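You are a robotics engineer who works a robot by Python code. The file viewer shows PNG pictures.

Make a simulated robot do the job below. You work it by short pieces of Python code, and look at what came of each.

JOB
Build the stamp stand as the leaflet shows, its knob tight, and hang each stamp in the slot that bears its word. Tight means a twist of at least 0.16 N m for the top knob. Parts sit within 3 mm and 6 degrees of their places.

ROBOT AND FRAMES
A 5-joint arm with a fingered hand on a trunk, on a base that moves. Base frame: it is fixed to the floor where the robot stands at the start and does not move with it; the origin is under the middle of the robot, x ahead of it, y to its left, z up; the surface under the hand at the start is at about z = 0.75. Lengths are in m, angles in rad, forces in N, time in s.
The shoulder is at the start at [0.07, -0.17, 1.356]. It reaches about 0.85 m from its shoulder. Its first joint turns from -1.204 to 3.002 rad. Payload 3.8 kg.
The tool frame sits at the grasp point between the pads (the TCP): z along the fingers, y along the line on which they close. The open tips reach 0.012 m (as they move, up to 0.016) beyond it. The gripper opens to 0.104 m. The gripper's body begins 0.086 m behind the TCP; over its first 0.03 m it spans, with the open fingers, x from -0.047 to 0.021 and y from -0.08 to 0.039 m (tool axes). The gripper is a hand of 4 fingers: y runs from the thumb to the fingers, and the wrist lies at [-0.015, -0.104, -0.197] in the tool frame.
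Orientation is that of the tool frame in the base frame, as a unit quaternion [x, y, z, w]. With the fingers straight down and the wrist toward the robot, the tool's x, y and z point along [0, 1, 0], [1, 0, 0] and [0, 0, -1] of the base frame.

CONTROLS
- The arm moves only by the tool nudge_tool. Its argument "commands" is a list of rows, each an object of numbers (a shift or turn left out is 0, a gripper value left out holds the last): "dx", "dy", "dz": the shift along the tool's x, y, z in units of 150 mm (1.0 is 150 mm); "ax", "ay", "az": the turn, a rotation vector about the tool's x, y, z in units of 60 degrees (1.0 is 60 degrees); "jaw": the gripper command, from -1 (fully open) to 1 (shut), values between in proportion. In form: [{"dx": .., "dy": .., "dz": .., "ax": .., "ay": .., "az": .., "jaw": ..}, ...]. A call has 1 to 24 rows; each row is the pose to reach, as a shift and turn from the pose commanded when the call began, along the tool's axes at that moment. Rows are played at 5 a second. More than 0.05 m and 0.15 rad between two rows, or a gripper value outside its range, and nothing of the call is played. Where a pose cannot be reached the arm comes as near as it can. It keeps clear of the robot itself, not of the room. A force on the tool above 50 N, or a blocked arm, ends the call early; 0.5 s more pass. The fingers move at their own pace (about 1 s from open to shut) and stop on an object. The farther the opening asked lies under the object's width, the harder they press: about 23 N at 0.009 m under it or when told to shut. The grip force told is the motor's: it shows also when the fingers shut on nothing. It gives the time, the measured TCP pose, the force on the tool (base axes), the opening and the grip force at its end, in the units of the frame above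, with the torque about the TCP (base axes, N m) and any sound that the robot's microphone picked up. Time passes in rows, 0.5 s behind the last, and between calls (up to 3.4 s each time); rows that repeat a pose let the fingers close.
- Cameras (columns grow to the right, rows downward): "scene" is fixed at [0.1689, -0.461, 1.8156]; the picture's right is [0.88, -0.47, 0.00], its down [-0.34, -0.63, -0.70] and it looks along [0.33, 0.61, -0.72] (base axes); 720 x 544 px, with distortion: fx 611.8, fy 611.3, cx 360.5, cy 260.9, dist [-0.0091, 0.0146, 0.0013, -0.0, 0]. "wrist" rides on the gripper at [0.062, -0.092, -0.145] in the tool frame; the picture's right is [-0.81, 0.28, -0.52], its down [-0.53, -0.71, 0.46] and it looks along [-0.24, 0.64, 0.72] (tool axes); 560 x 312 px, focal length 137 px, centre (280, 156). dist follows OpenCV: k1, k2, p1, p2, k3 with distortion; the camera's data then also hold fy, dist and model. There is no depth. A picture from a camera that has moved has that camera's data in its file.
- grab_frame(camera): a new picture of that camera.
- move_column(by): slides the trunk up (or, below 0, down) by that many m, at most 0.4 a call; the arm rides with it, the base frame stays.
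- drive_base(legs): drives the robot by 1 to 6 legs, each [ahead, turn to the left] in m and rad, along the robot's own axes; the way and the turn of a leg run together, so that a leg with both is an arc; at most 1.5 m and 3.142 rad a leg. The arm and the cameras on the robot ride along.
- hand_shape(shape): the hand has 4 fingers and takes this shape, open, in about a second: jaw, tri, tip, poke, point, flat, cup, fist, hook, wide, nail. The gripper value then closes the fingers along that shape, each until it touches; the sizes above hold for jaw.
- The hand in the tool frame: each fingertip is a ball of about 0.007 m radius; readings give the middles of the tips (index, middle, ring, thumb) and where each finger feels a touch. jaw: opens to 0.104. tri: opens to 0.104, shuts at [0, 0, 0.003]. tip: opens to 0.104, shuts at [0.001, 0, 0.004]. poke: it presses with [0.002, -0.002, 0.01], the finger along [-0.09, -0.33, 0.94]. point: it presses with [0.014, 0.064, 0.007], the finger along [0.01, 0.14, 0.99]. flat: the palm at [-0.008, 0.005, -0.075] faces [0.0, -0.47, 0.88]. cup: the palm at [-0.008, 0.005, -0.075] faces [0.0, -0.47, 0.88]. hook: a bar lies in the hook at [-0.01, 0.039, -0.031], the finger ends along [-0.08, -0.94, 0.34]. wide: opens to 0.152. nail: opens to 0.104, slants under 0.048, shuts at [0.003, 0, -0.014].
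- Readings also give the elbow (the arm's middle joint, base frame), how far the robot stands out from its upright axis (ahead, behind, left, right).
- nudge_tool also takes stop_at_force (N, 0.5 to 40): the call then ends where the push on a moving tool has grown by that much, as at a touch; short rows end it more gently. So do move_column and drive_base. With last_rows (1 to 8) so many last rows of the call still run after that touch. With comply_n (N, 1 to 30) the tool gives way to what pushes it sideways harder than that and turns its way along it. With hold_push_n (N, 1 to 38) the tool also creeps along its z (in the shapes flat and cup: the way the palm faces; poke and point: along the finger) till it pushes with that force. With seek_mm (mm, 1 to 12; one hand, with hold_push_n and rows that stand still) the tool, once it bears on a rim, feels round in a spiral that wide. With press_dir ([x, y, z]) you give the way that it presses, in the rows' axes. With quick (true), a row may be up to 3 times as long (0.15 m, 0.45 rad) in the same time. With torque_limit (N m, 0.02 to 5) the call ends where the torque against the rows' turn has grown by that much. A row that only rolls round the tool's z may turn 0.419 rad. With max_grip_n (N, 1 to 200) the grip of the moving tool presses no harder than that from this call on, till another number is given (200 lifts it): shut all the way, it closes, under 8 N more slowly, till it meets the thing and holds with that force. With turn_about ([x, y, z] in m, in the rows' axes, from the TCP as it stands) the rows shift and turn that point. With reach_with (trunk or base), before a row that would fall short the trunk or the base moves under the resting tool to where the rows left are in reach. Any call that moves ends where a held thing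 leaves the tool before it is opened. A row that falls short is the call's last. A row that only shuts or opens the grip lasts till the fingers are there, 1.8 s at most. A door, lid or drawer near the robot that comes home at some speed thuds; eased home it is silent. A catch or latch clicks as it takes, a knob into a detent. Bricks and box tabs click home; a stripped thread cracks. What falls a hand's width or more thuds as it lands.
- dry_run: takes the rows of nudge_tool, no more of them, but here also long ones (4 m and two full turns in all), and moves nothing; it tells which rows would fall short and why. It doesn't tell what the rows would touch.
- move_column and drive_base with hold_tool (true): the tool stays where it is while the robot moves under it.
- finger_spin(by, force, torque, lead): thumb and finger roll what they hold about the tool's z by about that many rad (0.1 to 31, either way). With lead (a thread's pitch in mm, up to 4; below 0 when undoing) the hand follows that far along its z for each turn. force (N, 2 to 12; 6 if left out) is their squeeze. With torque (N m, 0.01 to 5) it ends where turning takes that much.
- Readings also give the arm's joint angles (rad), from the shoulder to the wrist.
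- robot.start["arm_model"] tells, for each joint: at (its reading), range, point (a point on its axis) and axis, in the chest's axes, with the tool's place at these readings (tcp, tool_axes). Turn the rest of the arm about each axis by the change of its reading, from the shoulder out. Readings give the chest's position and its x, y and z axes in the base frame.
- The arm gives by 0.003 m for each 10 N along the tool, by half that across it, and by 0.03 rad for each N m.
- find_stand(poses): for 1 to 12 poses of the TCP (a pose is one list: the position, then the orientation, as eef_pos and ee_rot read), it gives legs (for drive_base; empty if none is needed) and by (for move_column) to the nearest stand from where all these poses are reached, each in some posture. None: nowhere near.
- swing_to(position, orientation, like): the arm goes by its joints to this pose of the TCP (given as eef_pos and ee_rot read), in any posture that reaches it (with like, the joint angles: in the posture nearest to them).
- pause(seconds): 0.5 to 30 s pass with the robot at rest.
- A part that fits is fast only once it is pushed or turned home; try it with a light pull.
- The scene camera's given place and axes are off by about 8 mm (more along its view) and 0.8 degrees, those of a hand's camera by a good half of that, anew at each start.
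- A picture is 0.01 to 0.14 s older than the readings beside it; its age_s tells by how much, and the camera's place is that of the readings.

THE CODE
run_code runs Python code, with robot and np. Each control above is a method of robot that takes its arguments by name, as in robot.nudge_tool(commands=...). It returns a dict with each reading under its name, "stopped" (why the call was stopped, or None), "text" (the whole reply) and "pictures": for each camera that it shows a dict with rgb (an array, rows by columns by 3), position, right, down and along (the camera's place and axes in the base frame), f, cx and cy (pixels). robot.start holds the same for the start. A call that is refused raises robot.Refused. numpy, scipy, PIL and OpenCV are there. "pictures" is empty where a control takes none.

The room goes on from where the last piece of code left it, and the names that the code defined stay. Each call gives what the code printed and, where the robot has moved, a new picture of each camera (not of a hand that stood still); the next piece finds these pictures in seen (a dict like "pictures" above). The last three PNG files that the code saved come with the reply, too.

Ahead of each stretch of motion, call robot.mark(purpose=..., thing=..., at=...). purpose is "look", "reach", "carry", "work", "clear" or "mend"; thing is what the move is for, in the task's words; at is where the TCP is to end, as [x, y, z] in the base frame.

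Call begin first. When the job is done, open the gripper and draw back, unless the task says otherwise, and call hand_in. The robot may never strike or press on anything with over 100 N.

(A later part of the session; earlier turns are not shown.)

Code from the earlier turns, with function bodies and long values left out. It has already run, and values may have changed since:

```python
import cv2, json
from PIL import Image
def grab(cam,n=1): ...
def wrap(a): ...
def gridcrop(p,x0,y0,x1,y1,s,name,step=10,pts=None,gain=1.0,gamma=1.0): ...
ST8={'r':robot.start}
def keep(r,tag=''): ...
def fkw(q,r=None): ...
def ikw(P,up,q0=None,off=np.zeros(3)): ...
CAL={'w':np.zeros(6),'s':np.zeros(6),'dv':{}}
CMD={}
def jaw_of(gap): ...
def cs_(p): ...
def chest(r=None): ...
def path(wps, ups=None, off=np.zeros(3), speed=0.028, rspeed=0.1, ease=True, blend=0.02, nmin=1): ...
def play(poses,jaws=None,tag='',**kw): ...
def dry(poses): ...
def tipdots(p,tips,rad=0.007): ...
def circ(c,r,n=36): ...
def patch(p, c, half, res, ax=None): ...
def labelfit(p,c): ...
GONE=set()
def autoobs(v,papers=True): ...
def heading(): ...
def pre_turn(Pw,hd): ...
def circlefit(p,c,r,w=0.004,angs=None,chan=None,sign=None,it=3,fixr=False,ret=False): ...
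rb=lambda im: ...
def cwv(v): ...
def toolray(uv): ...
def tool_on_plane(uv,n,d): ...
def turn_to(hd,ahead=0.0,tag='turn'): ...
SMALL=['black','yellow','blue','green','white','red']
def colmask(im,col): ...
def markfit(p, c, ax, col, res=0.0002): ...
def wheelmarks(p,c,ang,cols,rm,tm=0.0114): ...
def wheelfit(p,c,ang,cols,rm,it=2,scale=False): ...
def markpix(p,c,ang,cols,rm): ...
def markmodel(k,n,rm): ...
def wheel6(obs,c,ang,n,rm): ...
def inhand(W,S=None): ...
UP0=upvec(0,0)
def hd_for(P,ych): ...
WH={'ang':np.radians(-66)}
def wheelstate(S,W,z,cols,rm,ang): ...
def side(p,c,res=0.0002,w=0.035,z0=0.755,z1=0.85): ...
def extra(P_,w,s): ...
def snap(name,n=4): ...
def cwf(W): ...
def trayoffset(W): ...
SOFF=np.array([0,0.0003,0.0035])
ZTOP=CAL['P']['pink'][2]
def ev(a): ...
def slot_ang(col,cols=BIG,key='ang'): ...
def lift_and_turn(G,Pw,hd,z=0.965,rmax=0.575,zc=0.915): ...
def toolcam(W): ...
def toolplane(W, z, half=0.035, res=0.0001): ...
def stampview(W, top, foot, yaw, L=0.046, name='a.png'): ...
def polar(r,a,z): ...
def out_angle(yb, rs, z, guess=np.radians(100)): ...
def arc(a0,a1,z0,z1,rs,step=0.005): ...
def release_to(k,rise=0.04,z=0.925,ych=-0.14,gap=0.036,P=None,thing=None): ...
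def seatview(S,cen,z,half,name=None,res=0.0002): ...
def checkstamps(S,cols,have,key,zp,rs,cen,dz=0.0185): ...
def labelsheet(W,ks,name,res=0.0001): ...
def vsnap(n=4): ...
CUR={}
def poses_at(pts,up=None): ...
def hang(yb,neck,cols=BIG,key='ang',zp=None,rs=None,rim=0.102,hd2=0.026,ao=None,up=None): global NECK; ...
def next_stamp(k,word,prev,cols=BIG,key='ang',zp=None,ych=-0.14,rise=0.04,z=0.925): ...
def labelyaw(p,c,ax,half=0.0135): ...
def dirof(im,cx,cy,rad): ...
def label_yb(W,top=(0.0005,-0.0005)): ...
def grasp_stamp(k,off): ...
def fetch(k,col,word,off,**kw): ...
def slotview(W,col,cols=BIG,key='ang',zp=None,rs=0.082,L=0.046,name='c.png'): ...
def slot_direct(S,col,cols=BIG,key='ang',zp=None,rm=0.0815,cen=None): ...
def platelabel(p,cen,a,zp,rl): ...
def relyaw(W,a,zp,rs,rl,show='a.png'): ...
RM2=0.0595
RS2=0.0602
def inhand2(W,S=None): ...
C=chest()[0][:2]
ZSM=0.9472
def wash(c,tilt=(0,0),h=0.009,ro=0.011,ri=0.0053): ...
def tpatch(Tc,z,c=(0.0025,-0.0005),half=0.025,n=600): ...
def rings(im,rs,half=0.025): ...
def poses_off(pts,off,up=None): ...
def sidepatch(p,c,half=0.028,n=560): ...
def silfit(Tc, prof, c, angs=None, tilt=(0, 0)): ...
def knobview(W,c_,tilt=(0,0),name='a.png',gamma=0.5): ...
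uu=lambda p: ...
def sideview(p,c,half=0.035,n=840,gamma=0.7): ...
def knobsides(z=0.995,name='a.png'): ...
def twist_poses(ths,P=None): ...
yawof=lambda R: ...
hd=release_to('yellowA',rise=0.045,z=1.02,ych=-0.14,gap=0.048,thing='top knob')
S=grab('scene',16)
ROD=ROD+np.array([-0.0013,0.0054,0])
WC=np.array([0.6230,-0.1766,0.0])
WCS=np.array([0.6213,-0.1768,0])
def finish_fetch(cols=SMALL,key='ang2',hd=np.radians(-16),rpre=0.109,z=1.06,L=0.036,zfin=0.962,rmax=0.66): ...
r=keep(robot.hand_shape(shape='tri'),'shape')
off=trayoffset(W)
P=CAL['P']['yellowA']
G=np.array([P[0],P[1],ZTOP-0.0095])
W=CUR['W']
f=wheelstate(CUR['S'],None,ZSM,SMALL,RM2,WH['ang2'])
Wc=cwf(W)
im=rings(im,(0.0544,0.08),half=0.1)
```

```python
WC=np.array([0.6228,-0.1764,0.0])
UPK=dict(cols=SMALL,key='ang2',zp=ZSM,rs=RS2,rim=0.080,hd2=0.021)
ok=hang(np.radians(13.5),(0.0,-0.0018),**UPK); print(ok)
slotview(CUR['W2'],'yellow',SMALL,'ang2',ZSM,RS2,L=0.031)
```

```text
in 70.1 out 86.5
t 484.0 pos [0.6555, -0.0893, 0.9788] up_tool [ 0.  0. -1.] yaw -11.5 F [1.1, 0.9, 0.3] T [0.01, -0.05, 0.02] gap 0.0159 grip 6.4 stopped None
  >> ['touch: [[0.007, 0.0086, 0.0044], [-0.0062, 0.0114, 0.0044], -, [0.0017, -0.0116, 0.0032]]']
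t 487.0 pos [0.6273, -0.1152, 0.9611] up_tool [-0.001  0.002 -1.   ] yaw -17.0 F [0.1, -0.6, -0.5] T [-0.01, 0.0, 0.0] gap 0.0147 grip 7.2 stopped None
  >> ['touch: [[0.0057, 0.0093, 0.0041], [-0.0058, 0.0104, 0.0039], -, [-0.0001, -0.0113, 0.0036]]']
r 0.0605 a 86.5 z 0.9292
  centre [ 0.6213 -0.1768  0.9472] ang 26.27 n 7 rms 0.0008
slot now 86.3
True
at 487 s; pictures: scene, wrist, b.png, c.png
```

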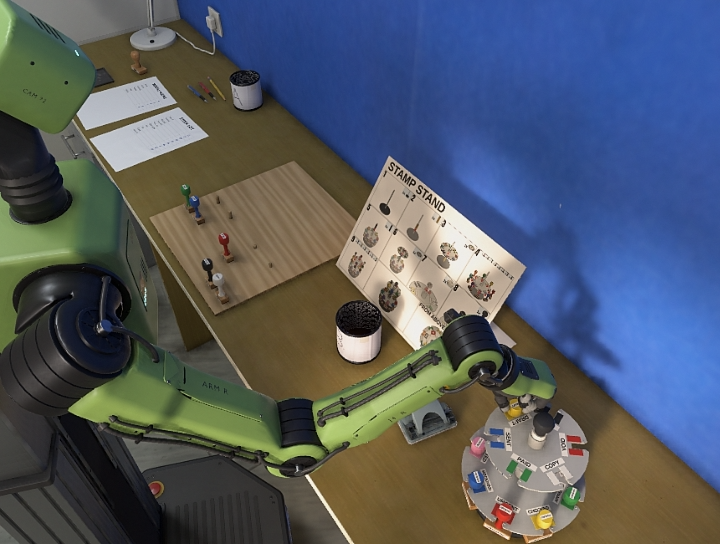

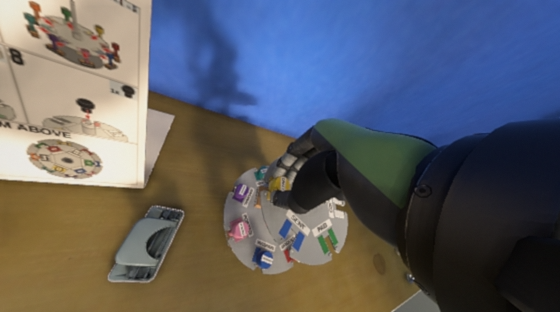

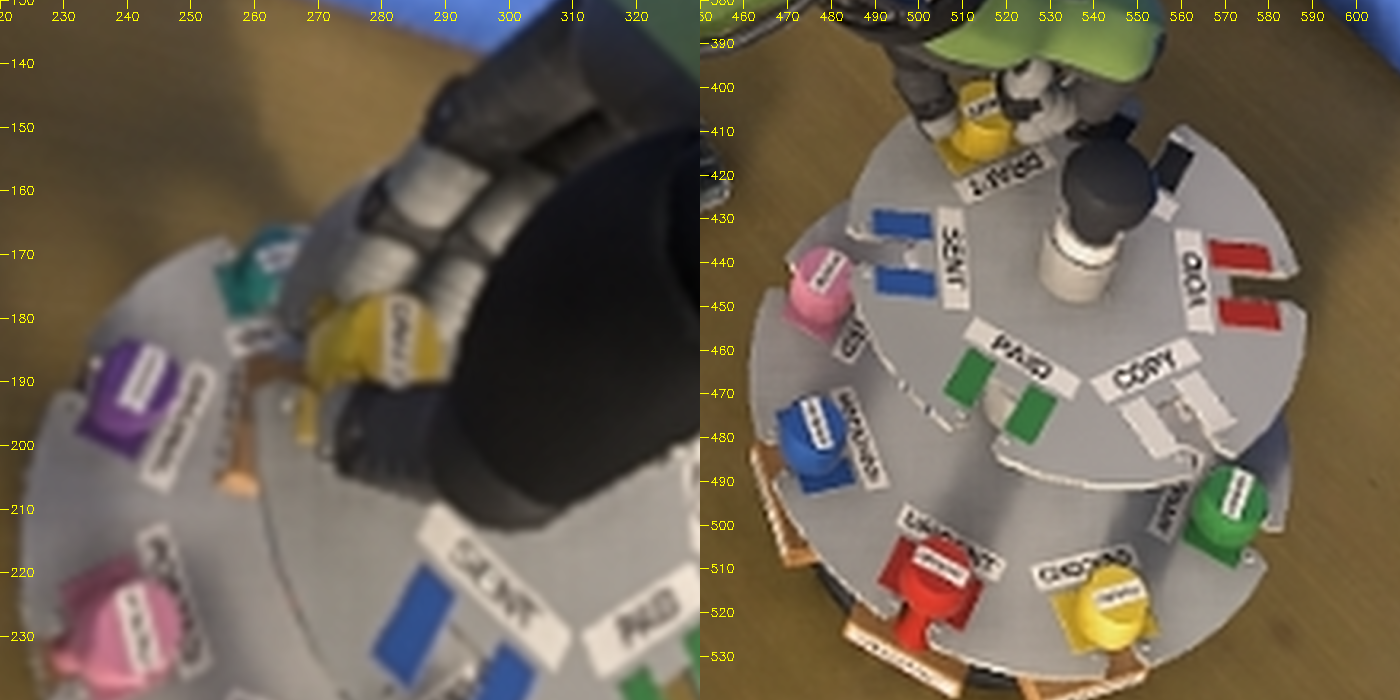

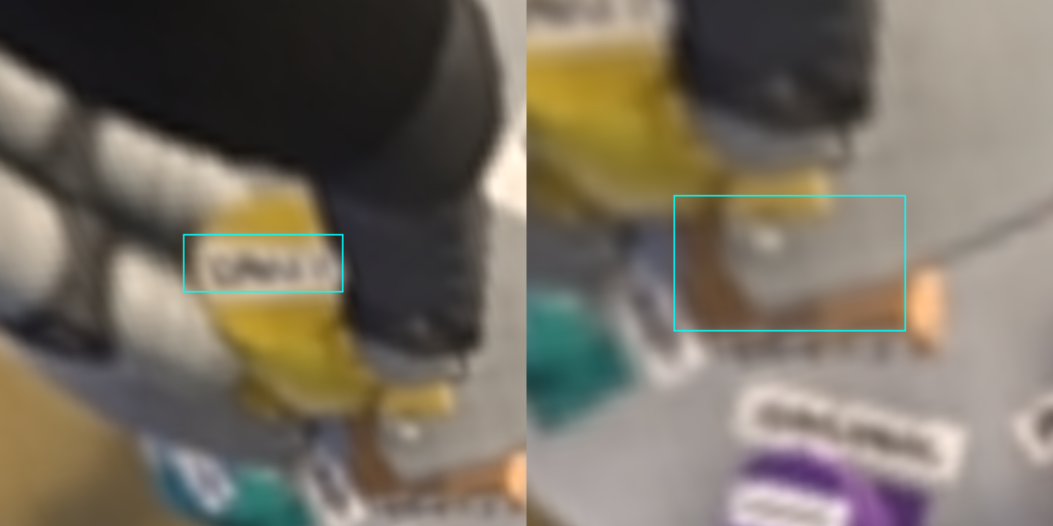

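```python
NX=dict(cols=SMALL,key='ang2',zp=ZSM,rise=0.05,z=0.99)
off=next_stamp('black','FILED','DRAFT',**NX); print(off)
S=CUR['S3']; Image.fromarray(np.hstack([gridcrop(S,470,380,600,510,5,None),cv2.resize(checkstamps(S,SMALL,['yellow'],'ang2',ZSM,RS2,WCS),(650,650))])).save('b.png')
```

```text
Traceback (most recent call last):
  File "code118", line 3, in <module>
    off=next_stamp('black','FILED','DRAFT',**NX); print(off)
  File "code54", line 5, in next_stamp
    hd=release_to(k,thing=prev+' stamp',ych=ych,rise=rise,z=z)
  File "code50", line 8, in release_to
    ps=path([CMD['p']+[0,0,rise],T],UP0,speed=0.025,blend=0.015)
  File "code16", line 31, in path
    if not ok: raise RuntimeError('no IK at %s q %s'%(y,q))
               ^^^^^^^^^^^^^^^^^^^^^^^^^^^^^^^^^^^^^^^^^^^^
RuntimeError: no IK at [ 0.4319 -0.0399  0.9924  0.      0.     -0.25  ] q [ 0.2369 -0.0387  2.4161 -2.0071 -0.0623]
at 487 s; pictures: none, as the robot has not moved
```

```python
NX=dict(cols=SMALL,key='ang2',zp=ZSM,rise=0.055,z=0.93)
off=next_stamp('black','FILED','DRAFT',**NX); print(off)
S=CUR['S3']; Image.fromarray(np.hstack([gridcrop(S,470,380,600,510,5,None),cv2.resize(checkstamps(S,SMALL,['yellow'],'ang2',ZSM,RS2,WCS),(650,650))])).save('b.png')
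```

```text
t 491.9 pos [0.4047, -0.0298, 0.9307] up_tool [-0.001  0.004 -1.   ] yaw -11.0 F [0.0, 0.1, -0.7] T [-0.01, 0.0, 0.02] gap 0.0344 grip 0.1 stopped None
t 496.0 pos [0.318, 0.5491, 0.9308] up_tool [-0.002  0.002 -1.   ] yaw 73.3 F [-0.8, -0.7, -0.8] T [-0.02, 0.0, 0.0] gap 0.0344 grip 0.1 stopped None
base [0.0436, 0.2124, 1.217] [0.0426, 0.2111, 1.276] hd 69.59 gain 0.997
  centre [ 0.621  -0.1769  0.9472] ang 26.14 n 7 rms 0.0004
offsets [('black', [-0.8, -0.6]), ('greenB', [-1.2, -2.3]), ('blueB1', [-1.1, -2.3])]
[-0.0011 -0.0023  0.    ]
at 496 s; pictures: scene, wrist, b.png
```

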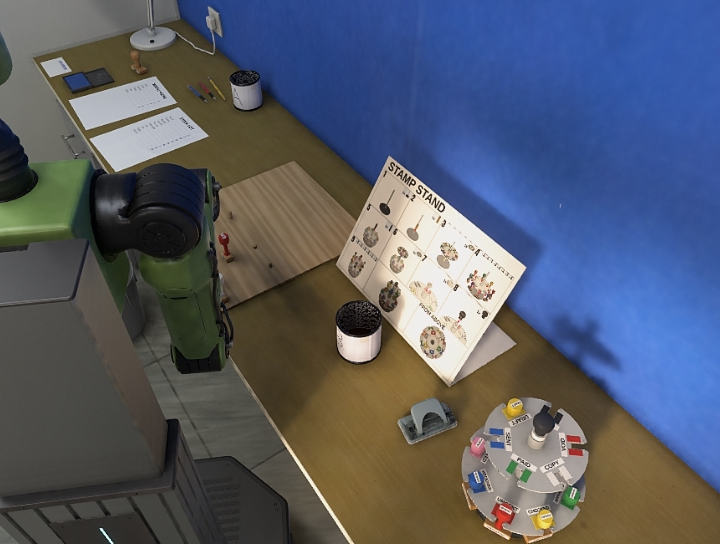

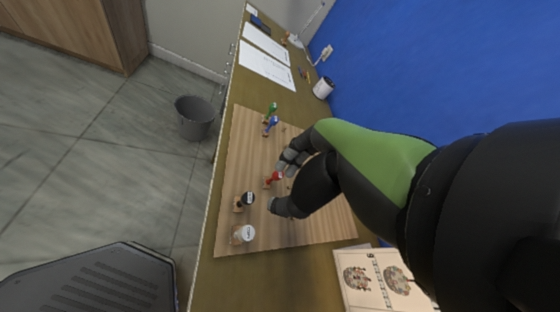

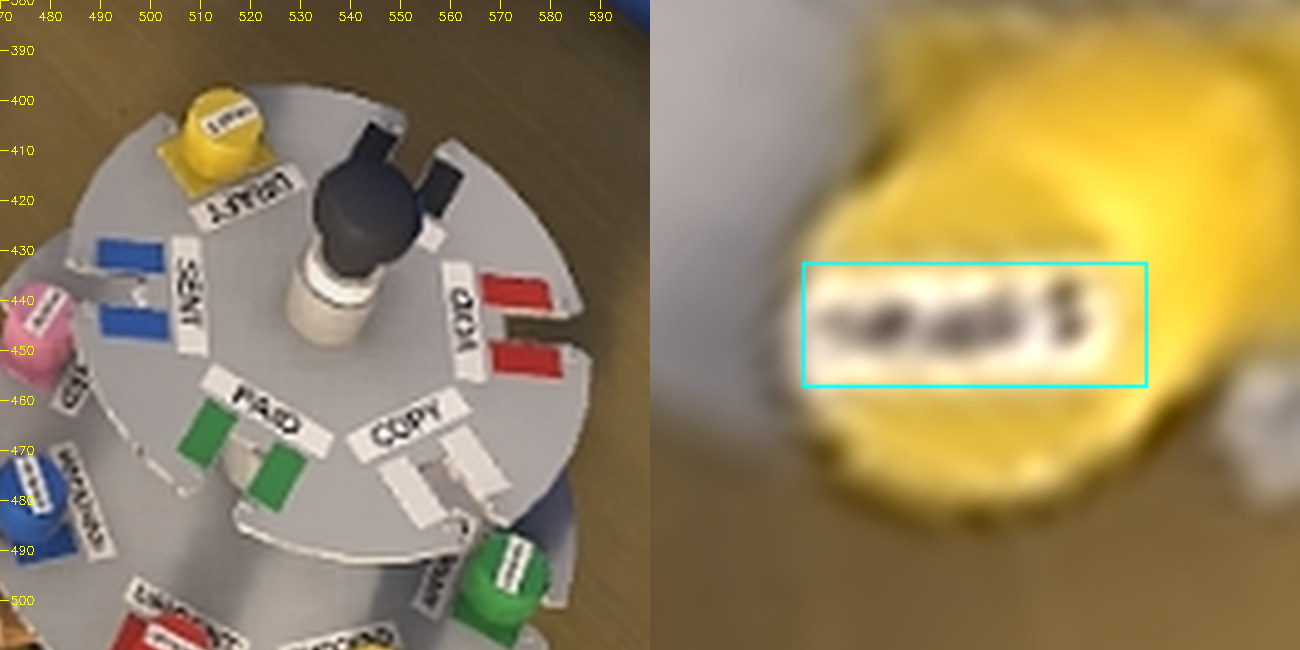

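```python
fetch('black','black','FILED',np.array([-0.001,-0.001,0]),L=0.031)
```

```text
t 499.8 pos [0.3084, 0.5538, 0.8314] up_tool [ 0.002 -0.002 -1.   ] yaw 74.4 F [-0.9, 0.6, -0.2] T [0.02, -0.01, 0.0] gap 0.015 grip 9.7 stopped None
  >> ['mean force: [0.02, 0.0, 0.19]', 'touch: [[0.0057, 0.0091, 0.0036], [-0.0071, 0.0102, 0.004], -, [0.0008, -0.0101, 0.003]]']
[[0.0091, 0.0139, 0.004], [-0.0095, 0.0152, 0.004], [-0.0252, -0.0044, -0.0655], [0.0007, -0.0169, 0.003]]
slot at 26.138137574767008
t 503.3 pos [0.3828, 0.7764, 1.0645] up_tool [-0.    -0.002 -1.   ] yaw 75.5 F [0.1, -0.3, -0.5] T [-0.01, 0.0, 0.01] gap 0.0151 grip 8.6 stopped None
  >> ['touch: [[0.0054, 0.0093, 0.0045], [-0.0064, 0.0092, 0.0042], -, [0.0014, -0.0107, 0.0024]]']
t 507.6 pos [0.6374, -0.0724, 1.0647] up_tool [ 0.003 -0.003 -1.   ] yaw -9.1 F [-0.7, 0.4, -0.1] T [0.01, -0.02, 0.01] gap 0.0151 grip 9.3 stopped None
base [0.0399, 0.2126, -0.257] [0.0423, 0.2109, 1.276] hd -14.84 gain 0.996
  >> ['touch: [[0.0066, 0.0095, 0.0038], [-0.0064, 0.0101, 0.0044], -, [0.0007, -0.0118, 0.0041]]']
yb expected 22.4 measured 15.5 [[0.0086, 0.0133, 0.0038], [-0.0095, 0.0152, 0.004], [-0.025, -0.0041, -0.0656], [0.0003, -0.0169, 0.0034]]
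at 508 s; pictures: scene, wrist, a.png
```

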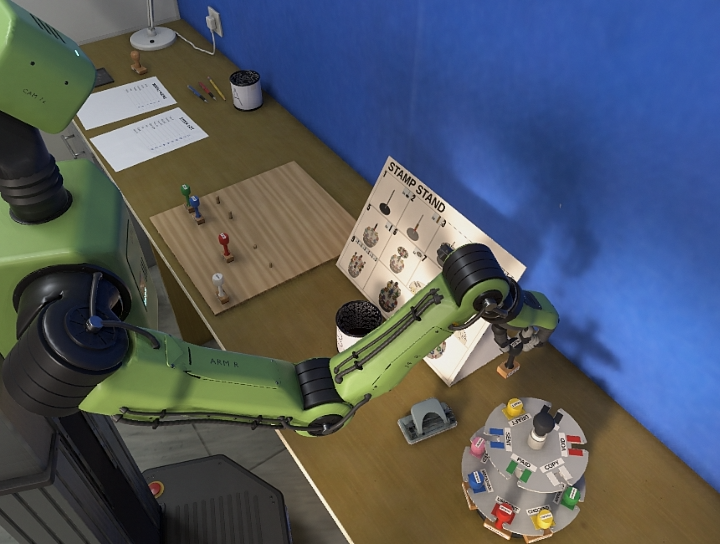

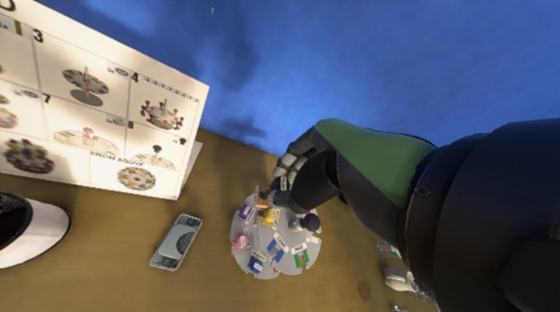

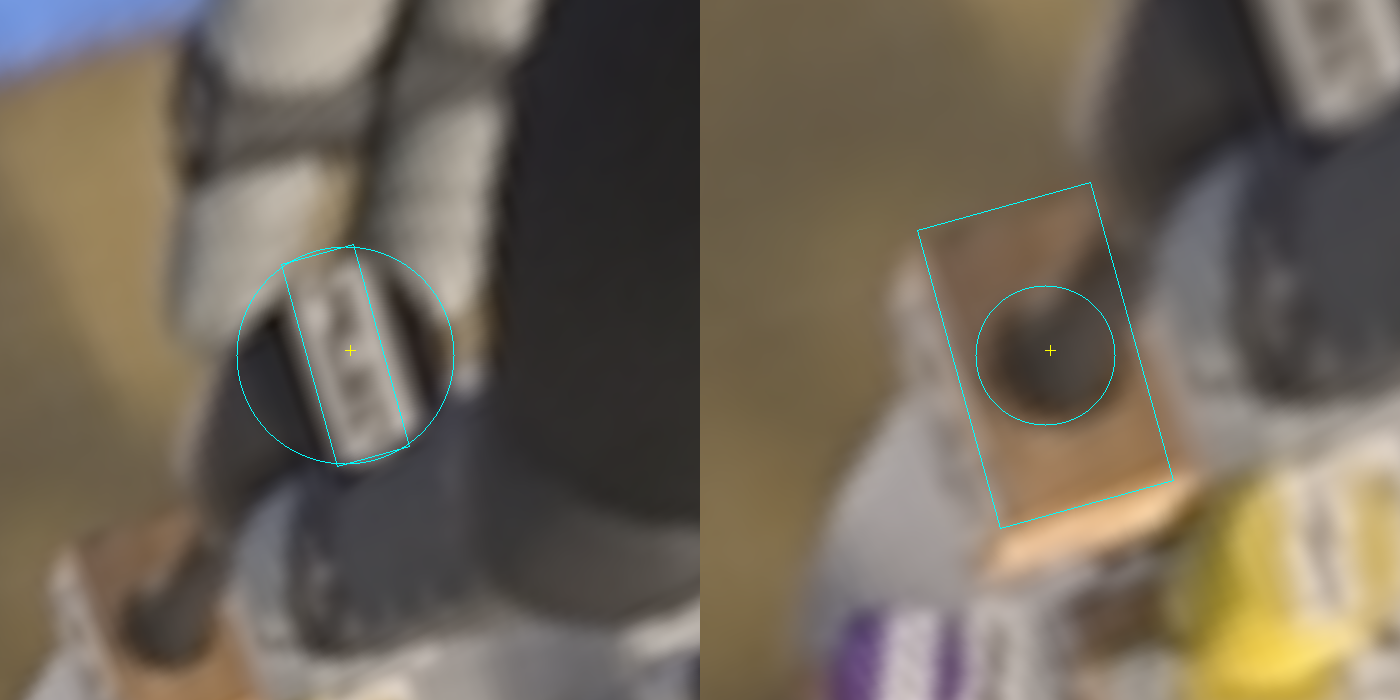

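```python
ok=hang(np.radians(18),(-0.0001,-0.0012),**UPK); print(ok)
slotview(CUR['W2'],'black',SMALL,'ang2',ZSM,RS2,L=0.031)
```

```text
in 26.1 out 90.8
t 510.2 pos [0.7059, -0.136, 0.9758] up_tool [-0.002 -0.001 -1.   ] yaw -16.3 F [-0.5, 0.5, -1.1] T [-0.02, 0.01, 0.01] gap 0.0129 grip 8.7 stopped None
  >> ['touch: [[0.0065, 0.0092, 0.0039], [-0.0078, 0.0111, 0.0038], -, [-0.0001, -0.0106, 0.0031]]']
t 515.4 pos [0.6225, -0.1166, 0.961] up_tool [ 0.     0.003 -1.   ] yaw -17.1 F [0.3, 0.6, 1.8] T [-0.04, 0.02, 0.0] gap 0.0151 grip 8.7 stopped None
  >> ['touch: [[0.0061, 0.0084, 0.0047], [-0.0066, 0.0109, 0.0056], -, [0.0005, -0.0107, 0.0031]]']
r 0.0605 a 90.8 z 0.9292
  centre [ 0.6224 -0.177   0.9472] ang 91.02 n 6 rms 0.0011
slot now 91.0
True
at 515 s; pictures: scene, wrist, b.png, c.png
```

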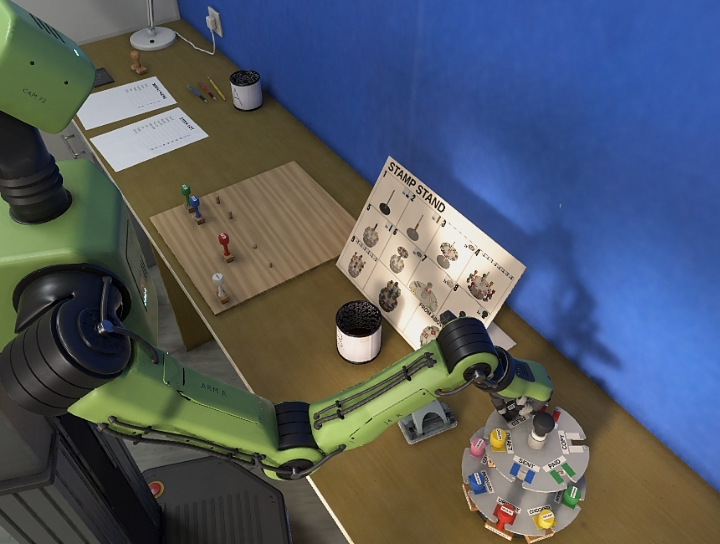

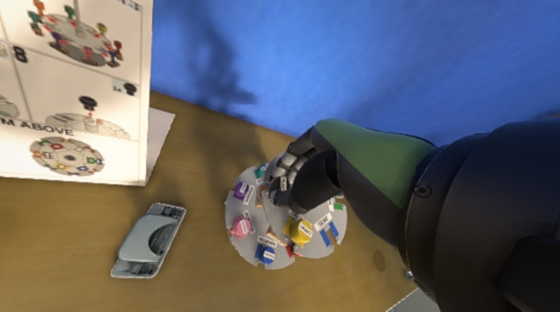

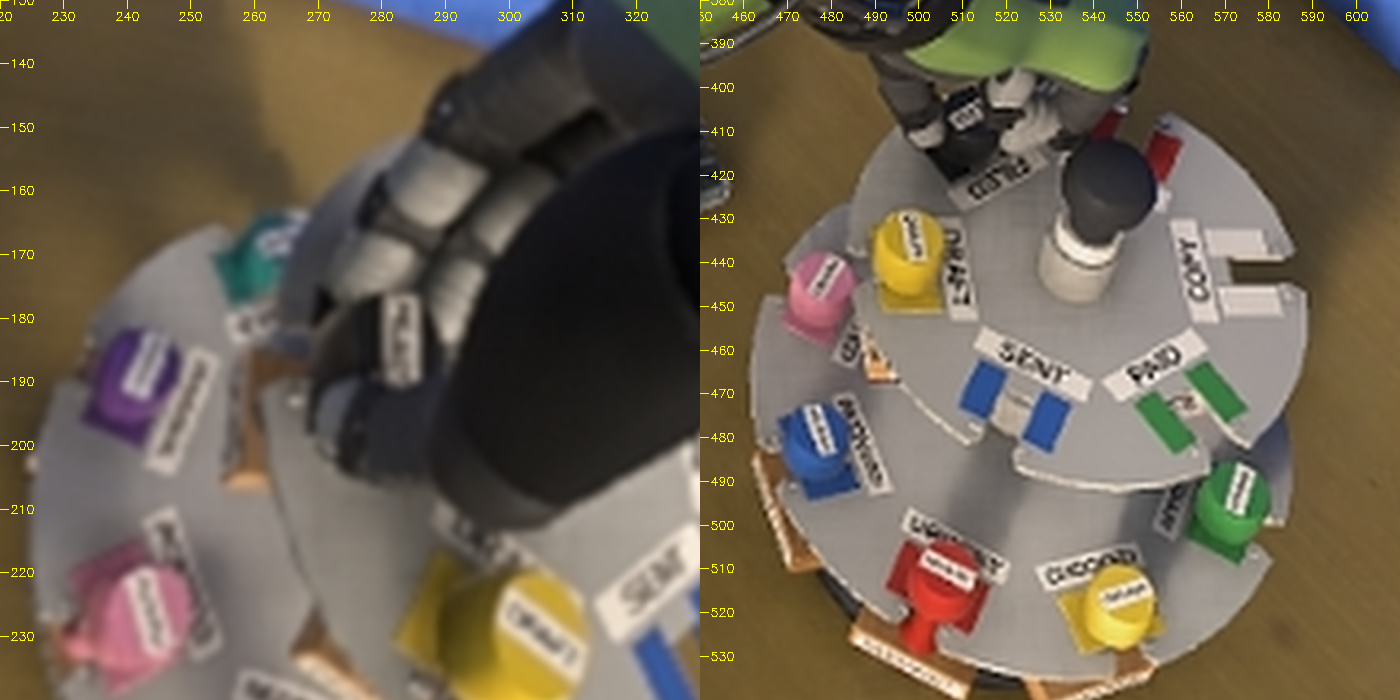

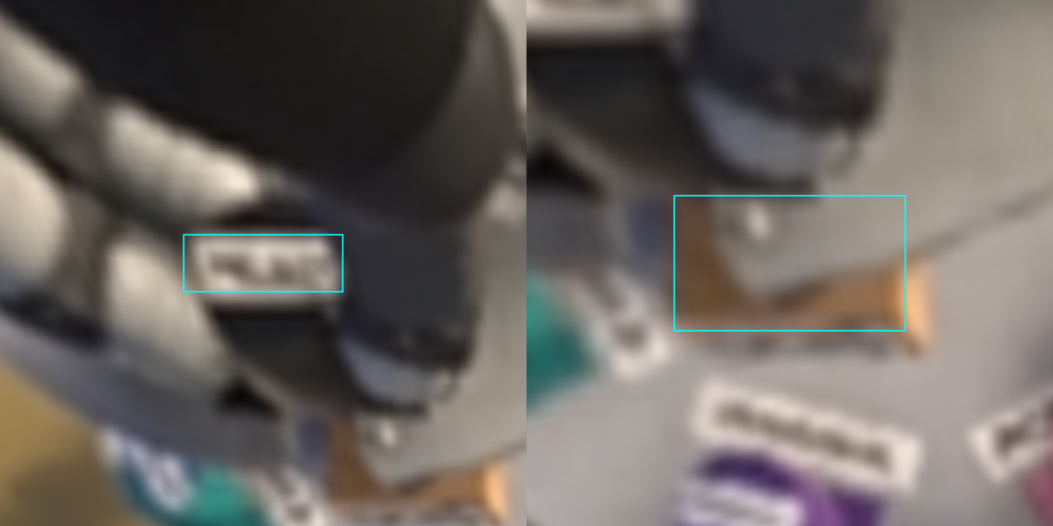

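```python
off=next_stamp('redB2','VOID','FILED',**NX); print(off)
S=CUR['S3']; Image.fromarray(np.hstack([gridcrop(S,470,380,600,510,5,None),cv2.resize(checkstamps(S,SMALL,['yellow','black'],'ang2',ZSM,RS2,WCS,dz=0.0205),(1300,650))])).save('b.png')
```

```text
t 519.0 pos [0.4927, -0.0551, 0.9305] up_tool [-0.001  0.004 -1.   ] yaw -11.6 F [0.8, -0.5, 0.0] T [-0.01, -0.03, 0.03] gap 0.0351 grip 0.1 stopped None
t 522.7 pos [0.384, 0.6078, 0.9309] up_tool [-0.002  0.002 -1.   ] yaw 68.1 F [-0.4, 0.5, 0.4] T [0.02, 0.01, 0.03] gap 0.0351 grip 0.0 stopped None
base [0.0435, 0.2139, 1.128] [0.0423, 0.2113, 1.276] hd 64.75 gain 0.988
  centre [ 0.6221 -0.1768  0.9472] ang 91.28 n 8 rms 0.0010
offsets [('greenB', [-0.5, -1.3]), ('blueB1', [-0.9, -0.9]), ('redB2', [-0.4, -0.5])]
[-0.0005 -0.0009  0.    ]
at 523 s; pictures: scene, wrist, b.png
```

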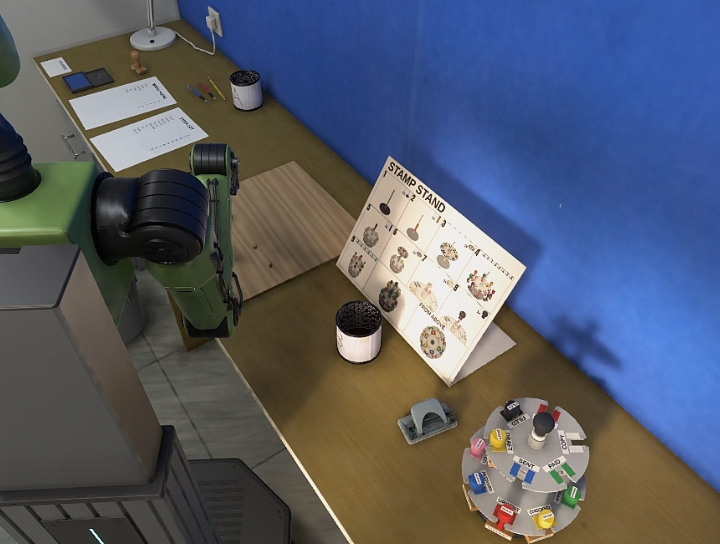

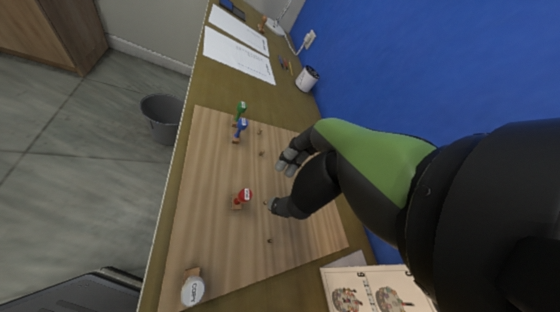

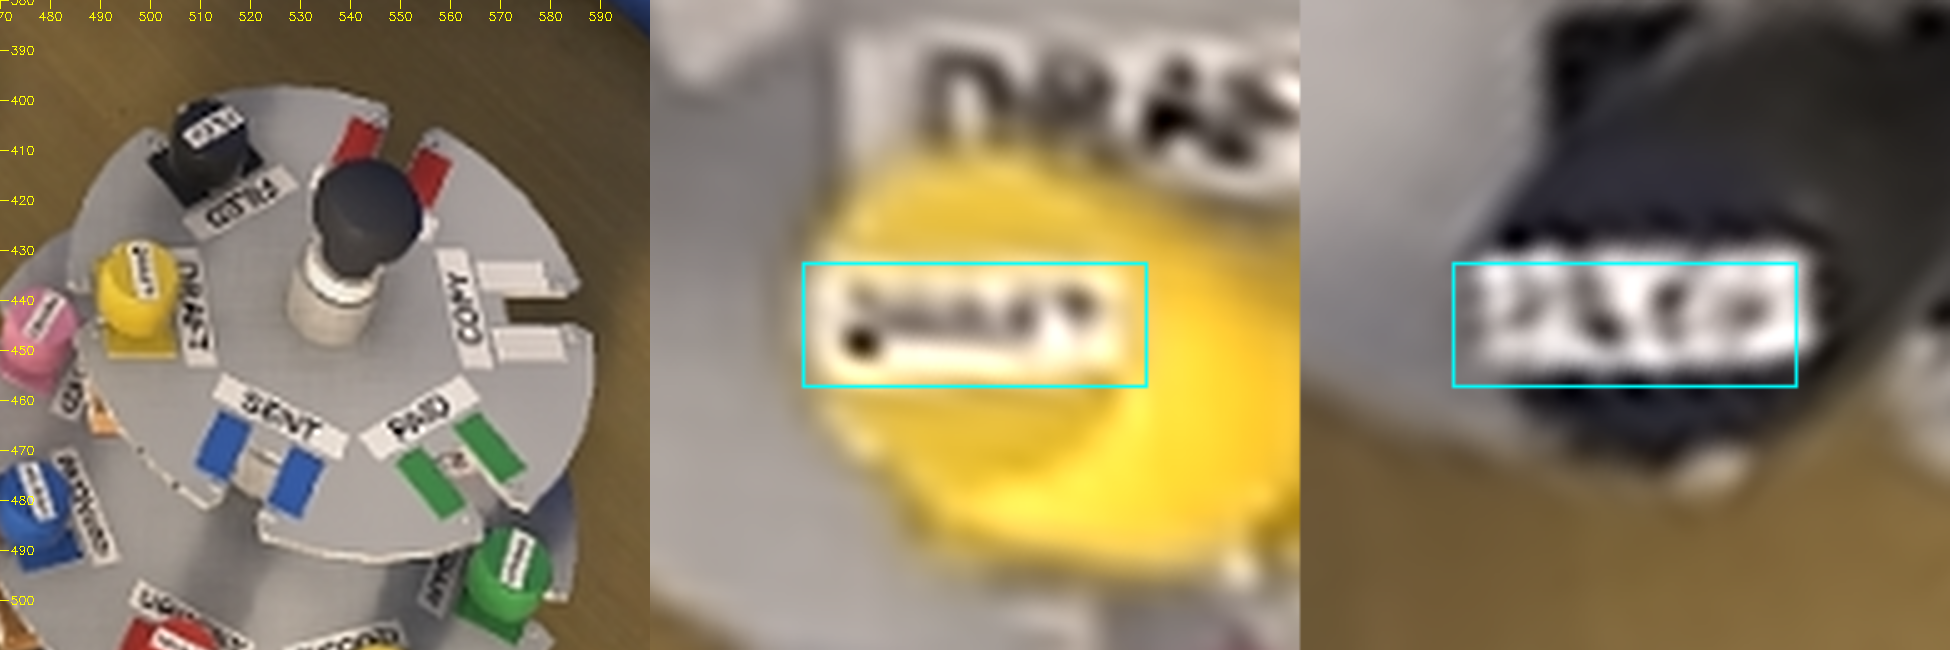

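```python
def ang2fix(S,use):
    mk=wheelmarks(cs_(S),[WCS[0],WCS[1],ZSM],WH['ang2'],SMALL,RM2); o=[]
    for col in use:
        i=SMALL.index(col)
        if (i,1) in mk and (i,-1) in mk:
            d=(mk[(i,1)]+mk[(i,-1)])/2-WCS; o.append((col,wrap(np.arctan2(d[1],d[0])-i*np.pi/3),np.hypot(*d[:2])))
    print([(c_,round(np.degrees(a),1),round(r_,4)) for c_,a,r_ in o]); return o
o=ang2fix(CUR['S3'],['blue','green','red']); WH['ang2']=np.mean([a for c_,a,r_ in o if c_!='red'])
fetch('redB2','red','VOID',off,L=0.031)
```

```text
[('blue', np.float64(91.4), np.float64(0.0593)), ('green', np.float64(92.1), np.float64(0.0593)), ('red', np.float64(90.5), np.float64(0.061))]
t 526.0 pos [0.3698, 0.6173, 0.8304] up_tool [ 0.  0. -1.] yaw 70.8 F [-0.4, -0.6, 0.2] T [0.01, 0.02, -0.01] gap 0.0177 grip 9.0 stopped None
  >> ['mean force: [-0.19, 0.17, 0.07]', 'touch: [[0.0067, 0.0095, 0.0037], [-0.007, 0.0111, 0.0035], -, [0.001, -0.0114, 0.0025]]']
[[0.0093, 0.0137, 0.0037], [-0.0088, 0.0154, 0.0033], [-0.0255, -0.0077, -0.0612], [-0.0005, -0.0173, 0.0025]]
slot at 31.749911539321403
t 529.5 pos [0.4238, 0.7498, 1.0632] up_tool [ 0.004 -0.001 -1.   ] yaw 71.5 F [-0.3, -0.1, -0.3] T [-0.01, -0.01, 0.02] gap 0.0175 grip 9.0 stopped None
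  >> ['touch: [[0.0061, 0.0096, 0.0045], [-0.0074, 0.011, 0.0039], -, [-0.0001, -0.0101, 0.0032]]']
t 533.2 pos [0.6388, -0.0706, 1.062] up_tool [ 0.004  0.001 -1.   ] yaw -8.6 F [-0.1, -0.1, -1.1] T [0.01, -0.03, 0.02] gap 0.0171 grip 8.9 stopped None
base [0.0427, 0.211, -0.269] [0.0422, 0.2107, 1.276] hd -15.20 gain 1.000
  >> ['touch: [[0.007, 0.0093, 0.0045], [-0.0071, 0.0108, 0.0037], -, [-0.0011, -0.0107, 0.0032]]']
yb expected 25.9 measured 19.2 [[0.0093, 0.0137, 0.0037], [-0.0088, 0.0154, 0.0033], [-0.0247, -0.0055, -0.0641], [0.0003, -0.0157, 0.0025]]
at 533 s; pictures: scene, wrist, a.png
```

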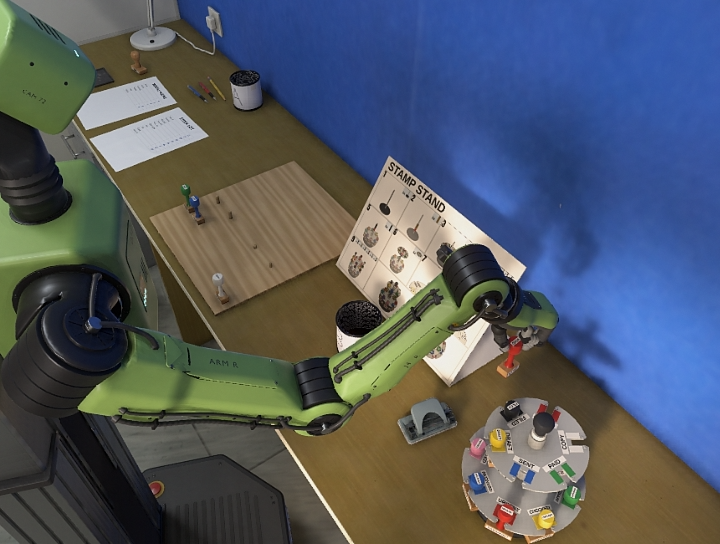

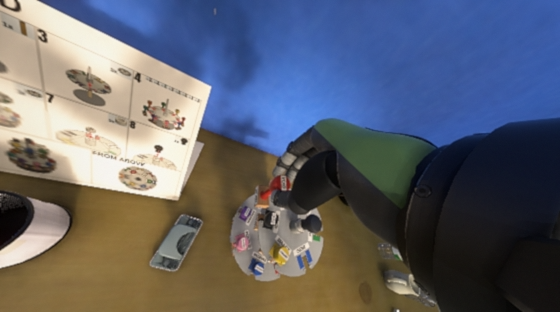

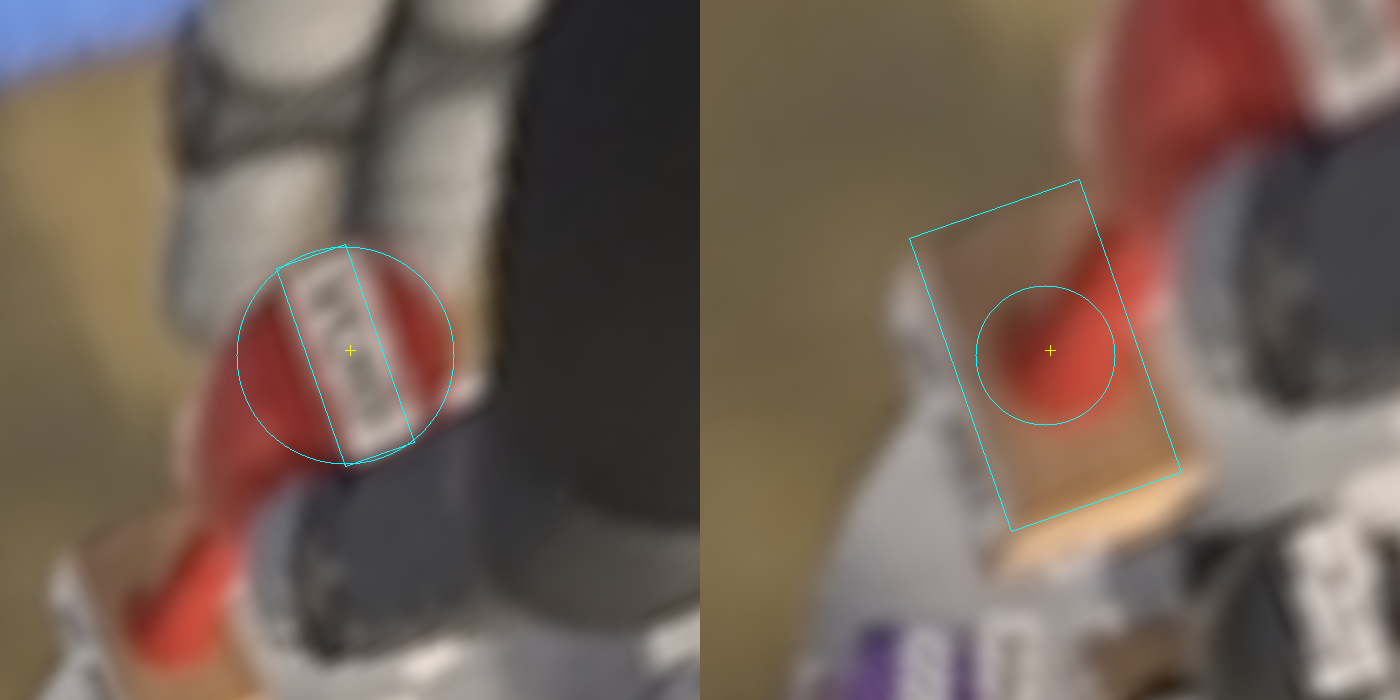

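```python
ok=hang(np.radians(20.5),(-0.0005,-0.0008),**UPK); print(ok)
o=ang2fix(CUR['S2'],['blue','green'])
slotview(CUR['W2'],'red',SMALL,'ang2',ZSM,RS2,L=0.031)
```

```text
in 31.7 out 93.6
t 535.4 pos [0.7014, -0.1256, 0.9754] up_tool [-0.001  0.004 -1.   ] yaw -15.0 F [0.6, 0.1, -0.8] T [-0.01, 0.01, 0.0] gap 0.0168 grip 8.3 stopped None
  >> ['touch: [[0.0057, 0.0101, 0.0039], [-0.0069, 0.0113, 0.0047], -, [0.0002, -0.0117, 0.0032]]']
t 540.3 pos [0.6184, -0.1147, 0.9596] up_tool [-0.    -0.003 -1.   ] yaw -16.8 F [0.8, 0.3, 1.5] T [0.01, -0.03, 0.01] gap 0.0158 grip 8.4 stopped None
  >> ['touch: [[0.0059, 0.0102, 0.0045], [-0.0068, 0.0115, 0.0047], -, [0.0002, -0.0116, 0.0028]]']
r 0.0605 a 93.6 z 0.9292
  centre [ 0.6222 -0.1766  0.9472] ang 154.31 n 3 rms 0.0002
slot now 94.3
True
[('blue', np.float64(155.3), np.float64(0.0593)), ('green', np.float64(155.2), np.float64(0.0604))]
at 540 s; pictures: scene, wrist, b.png, c.png
```

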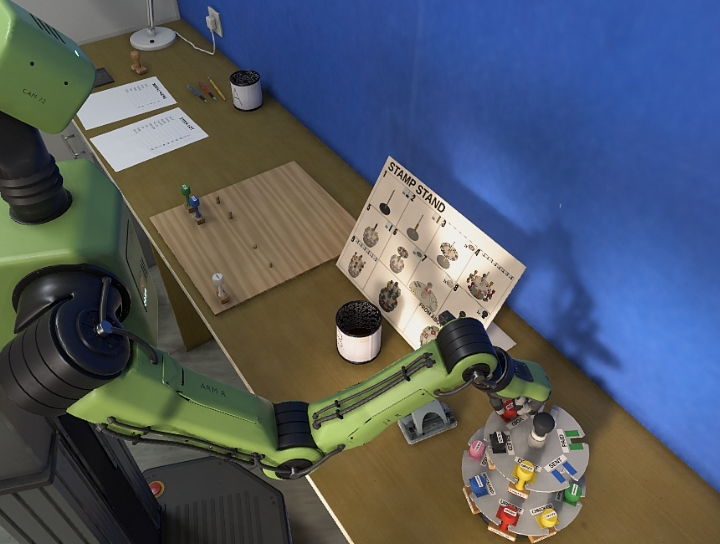

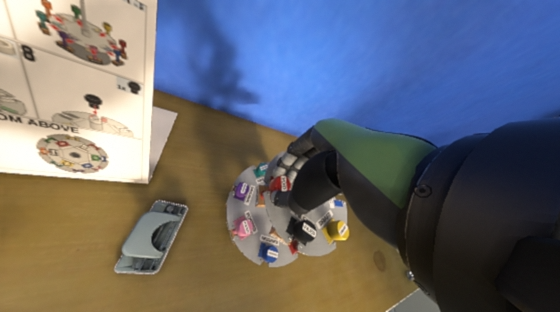

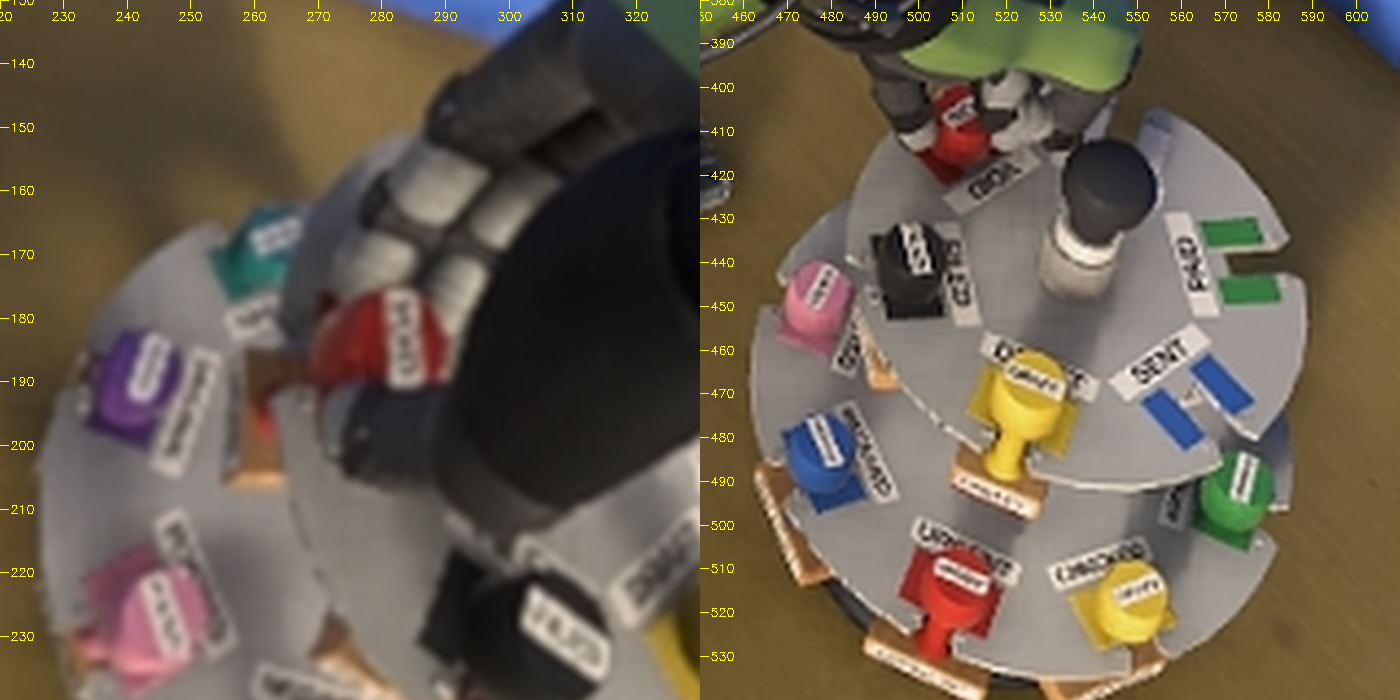

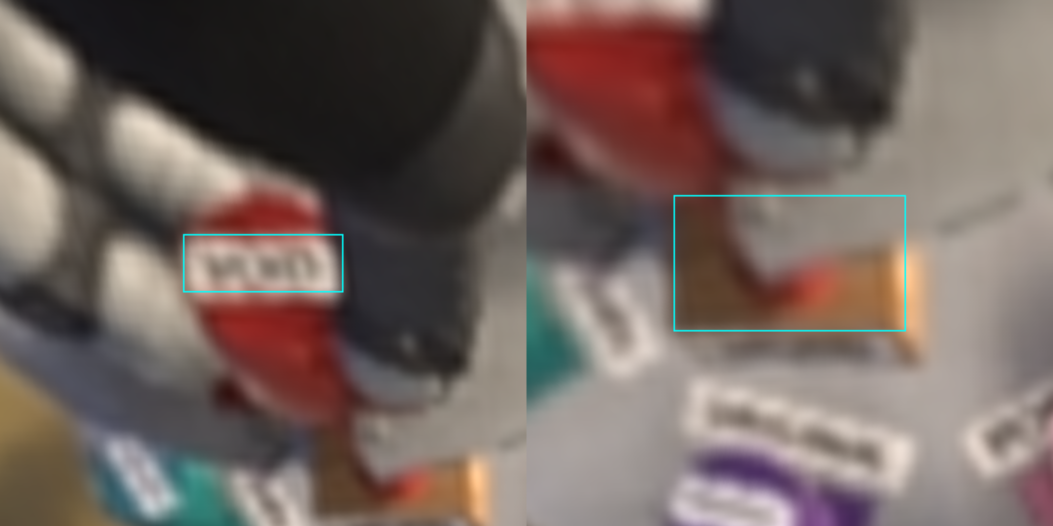

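```python
a_keep=np.radians(155.0); WH['ang2']=a_keep
try:
    off=next_stamp('white','COPY','VOID',**NX); print(off)
    WH['ang2']=a_keep; o=ang2fix(CUR['S3'],['blue','green'])
    S=CUR['S3']; Image.fromarray(np.hstack([gridcrop(S,470,380,600,510,5,None),cv2.resize(checkstamps(S,SMALL,['yellow','black','red'],'ang2',ZSM,RS2,WCS,dz=0.0205),(1200,400)).repeat(1,0)[np.clip(np.arange(650)-125,0,399)]])).save('b.png')
    Wc=cwf(CUR['Wh']); im,X,_=patch(Wc,CAL['P']['white'],0.025,0.0001); Image.fromarray(rings(np.ascontiguousarray(np.clip(im,0,255).astype(np.uint8)),(0.011,))).save('a.png')
except RuntimeError as e: print(e)
```

```text
no IK at [ 0.3725 -0.0235  0.9325  0.      0.     -0.25  ] q [-0.0918 -0.0569  2.5133 -1.7808 -0.0941]
at 540 s; pictures: none, as the robot has not moved
```

```python
P=CAL['P']['white']; c,Rc=chest(); print(np.hypot(*(P[:2]-C)))
for ych in (-0.11,-0.14,-0.16):
    hd=hd_for(P,ych)
    for z in (0.828,0.86,0.88,0.90,0.92):
        T=pre_turn([P[0],P[1],z],hd); q,ok,sv=ikw(T,UP0,None,SOFF); print(ych,round(np.degrees(hd),1),z,ok,q.round(2), 'yaw %.1f'%(yawof(fkw(q)[1])-np.degrees(heading())+np.degrees(hd)))
```

```text
0.39660634402980416
-0.11 62.3 0.828 True [-0.27 -0.16  2.25 -1.35 -0.25] yaw 71.5
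-0.11 62.3 0.86 True [-0.23 -0.16  2.34 -1.48 -0.27] yaw 72.5
-0.11 62.3 0.88 True [-0.19 -0.17  2.39 -1.56 -0.28] yaw 73.2
-0.11 62.3 0.9 True [-0.15 -0.17  2.43 -1.65 -0.28] yaw 73.9
-0.11 62.3 0.92 True [-0.1  -0.17  2.48 -1.75 -0.29] yaw 74.6
-0.14 66.8 0.828 True [-0.31 -0.06  2.28 -1.33 -0.09] yaw 69.9
-0.14 66.8 0.86 True [-0.26 -0.06  2.37 -1.46 -0.09] yaw 70.2
-0.14 66.8 0.88 True [-0.23 -0.06  2.43 -1.55 -0.1 ] yaw 70.5
-0.14 66.8 0.9 True [-0.19 -0.06  2.47 -1.64 -0.1 ] yaw 70.7
-0.14 66.8 0.92 False [-0.14 -0.06  2.51 -1.74 -0.1 ] yaw 71.0
-0.16 70.0 0.828 True [-0.34  0.02  2.31 -1.32  0.03] yaw 69.0
-0.16 70.0 0.86 True [-0.3   0.02  2.4  -1.46  0.03] yaw 68.9
-0.16 70.0 0.88 True [-0.26  0.02  2.45 -1.54  0.03] yaw 68.8
-0.16 70.0 0.9 True [-0.22  0.02  2.5  -1.64  0.03] yaw 68.7
-0.16 70.0 0.92 False [-0.17  0.02  2.51 -1.73  0.03] yaw 68.6
at 540 s; pictures: none, as the robot has not moved
```

```python
def release_to(k,rise=0.04,z=0.925,ych=-0.14,gap=0.036,P=None,thing=None):
    P=CAL['P'][k] if P is None else P; hd=hd_for(P,ych); T=pre_turn([P[0],P[1],z],hd)
    c,Rc=chest(); d=T-c; d[2]=0; n=np.linalg.norm(d); T=T-d/n*(n-np.clip(n,0.425,0.575))
    here=(CMD['p'].copy(),CMD['R'].copy())
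    ps=path([CMD['p']+[0,0,rise],T],UP0,speed=0.025,blend=0.015)
    robot.mark(purpose='clear',thing=thing or 'stamp',at=[float(x) for x in T])
    r=play([here]*2+ps,jaw_of(gap),'release'); return hd
NX['z']=0.915; NX['ych']=-0.135
off=next_stamp('white','COPY','VOID',**NX); print(off)
WH['ang2']=a_keep; o=ang2fix(CUR['S3'],['blue','green'])
def upcheck(S,have,name='b.png'):
    st=checkstamps(S,SMALL,have,'ang2',ZSM,RS2,WCS,dz=0.0205); st=cv2.resize(st,None,fx=1.2,fy=1.2); g=gridcrop(S,455,385,605,535,5,None)
    w=max(st.shape[1],g.shape[1]); im=np.zeros((st.shape[0]+g.shape[0],w,3),np.uint8); im[:g.shape[0],:g.shape[1]]=g; im[g.shape[0]:,:st.shape[1]]=st; Image.fromarray(im).save(name)
upcheck(CUR['S3'],['yellow','black','red'])
Wc=cwf(CUR['Wh']); im,X,_=patch(Wc,CAL['P']['white'],0.025,0.0001); Image.fromarray(rings(np.ascontiguousarray(np.clip(im,0,255).astype(np.uint8)),(0.011,))).save('a.png')
P=CAL['P']['white']; G=np.array([P[0],P[1],ZTOP-0.0095]); dry(path([G+[0,0,0.045],G],UP0,SOFF,speed=0.02,blend=0.02))
```

```text
t 544.8 pos [0.3909, -0.0317, 0.9138] up_tool [ 0.     0.003 -1.   ] yaw -12.5 F [0.7, 0.6, -0.6] T [-0.03, -0.01, -0.03] gap 0.0348 grip 0.0 stopped None
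t 548.7 pos [0.3381, 0.518, 0.9141] up_tool [ 0.001  0.004 -1.   ] yaw 68.6 F [-0.1, -1.0, 0.6] T [0.02, 0.0, 0.01] gap 0.0348 grip 0.0 stopped None
base [0.0434, 0.21, 1.146] [0.0426, 0.211, 1.276] hd 65.78 gain 1.006
  centre [ 0.6207 -0.1774  0.9472] ang 155.91 n 8 rms 0.0014
offsets [('greenB', [-0.7, -1.1]), ('blueB1', [-0.7, -1.6])]
[-0.0007 -0.0013  0.    ]
[('blue', np.float64(155.3), np.float64(0.0595)), ('green', np.float64(155.7), np.float64(0.0606))]
dry: every row is in reach
at 549 s; pictures: scene, wrist, b.png, a.png
```

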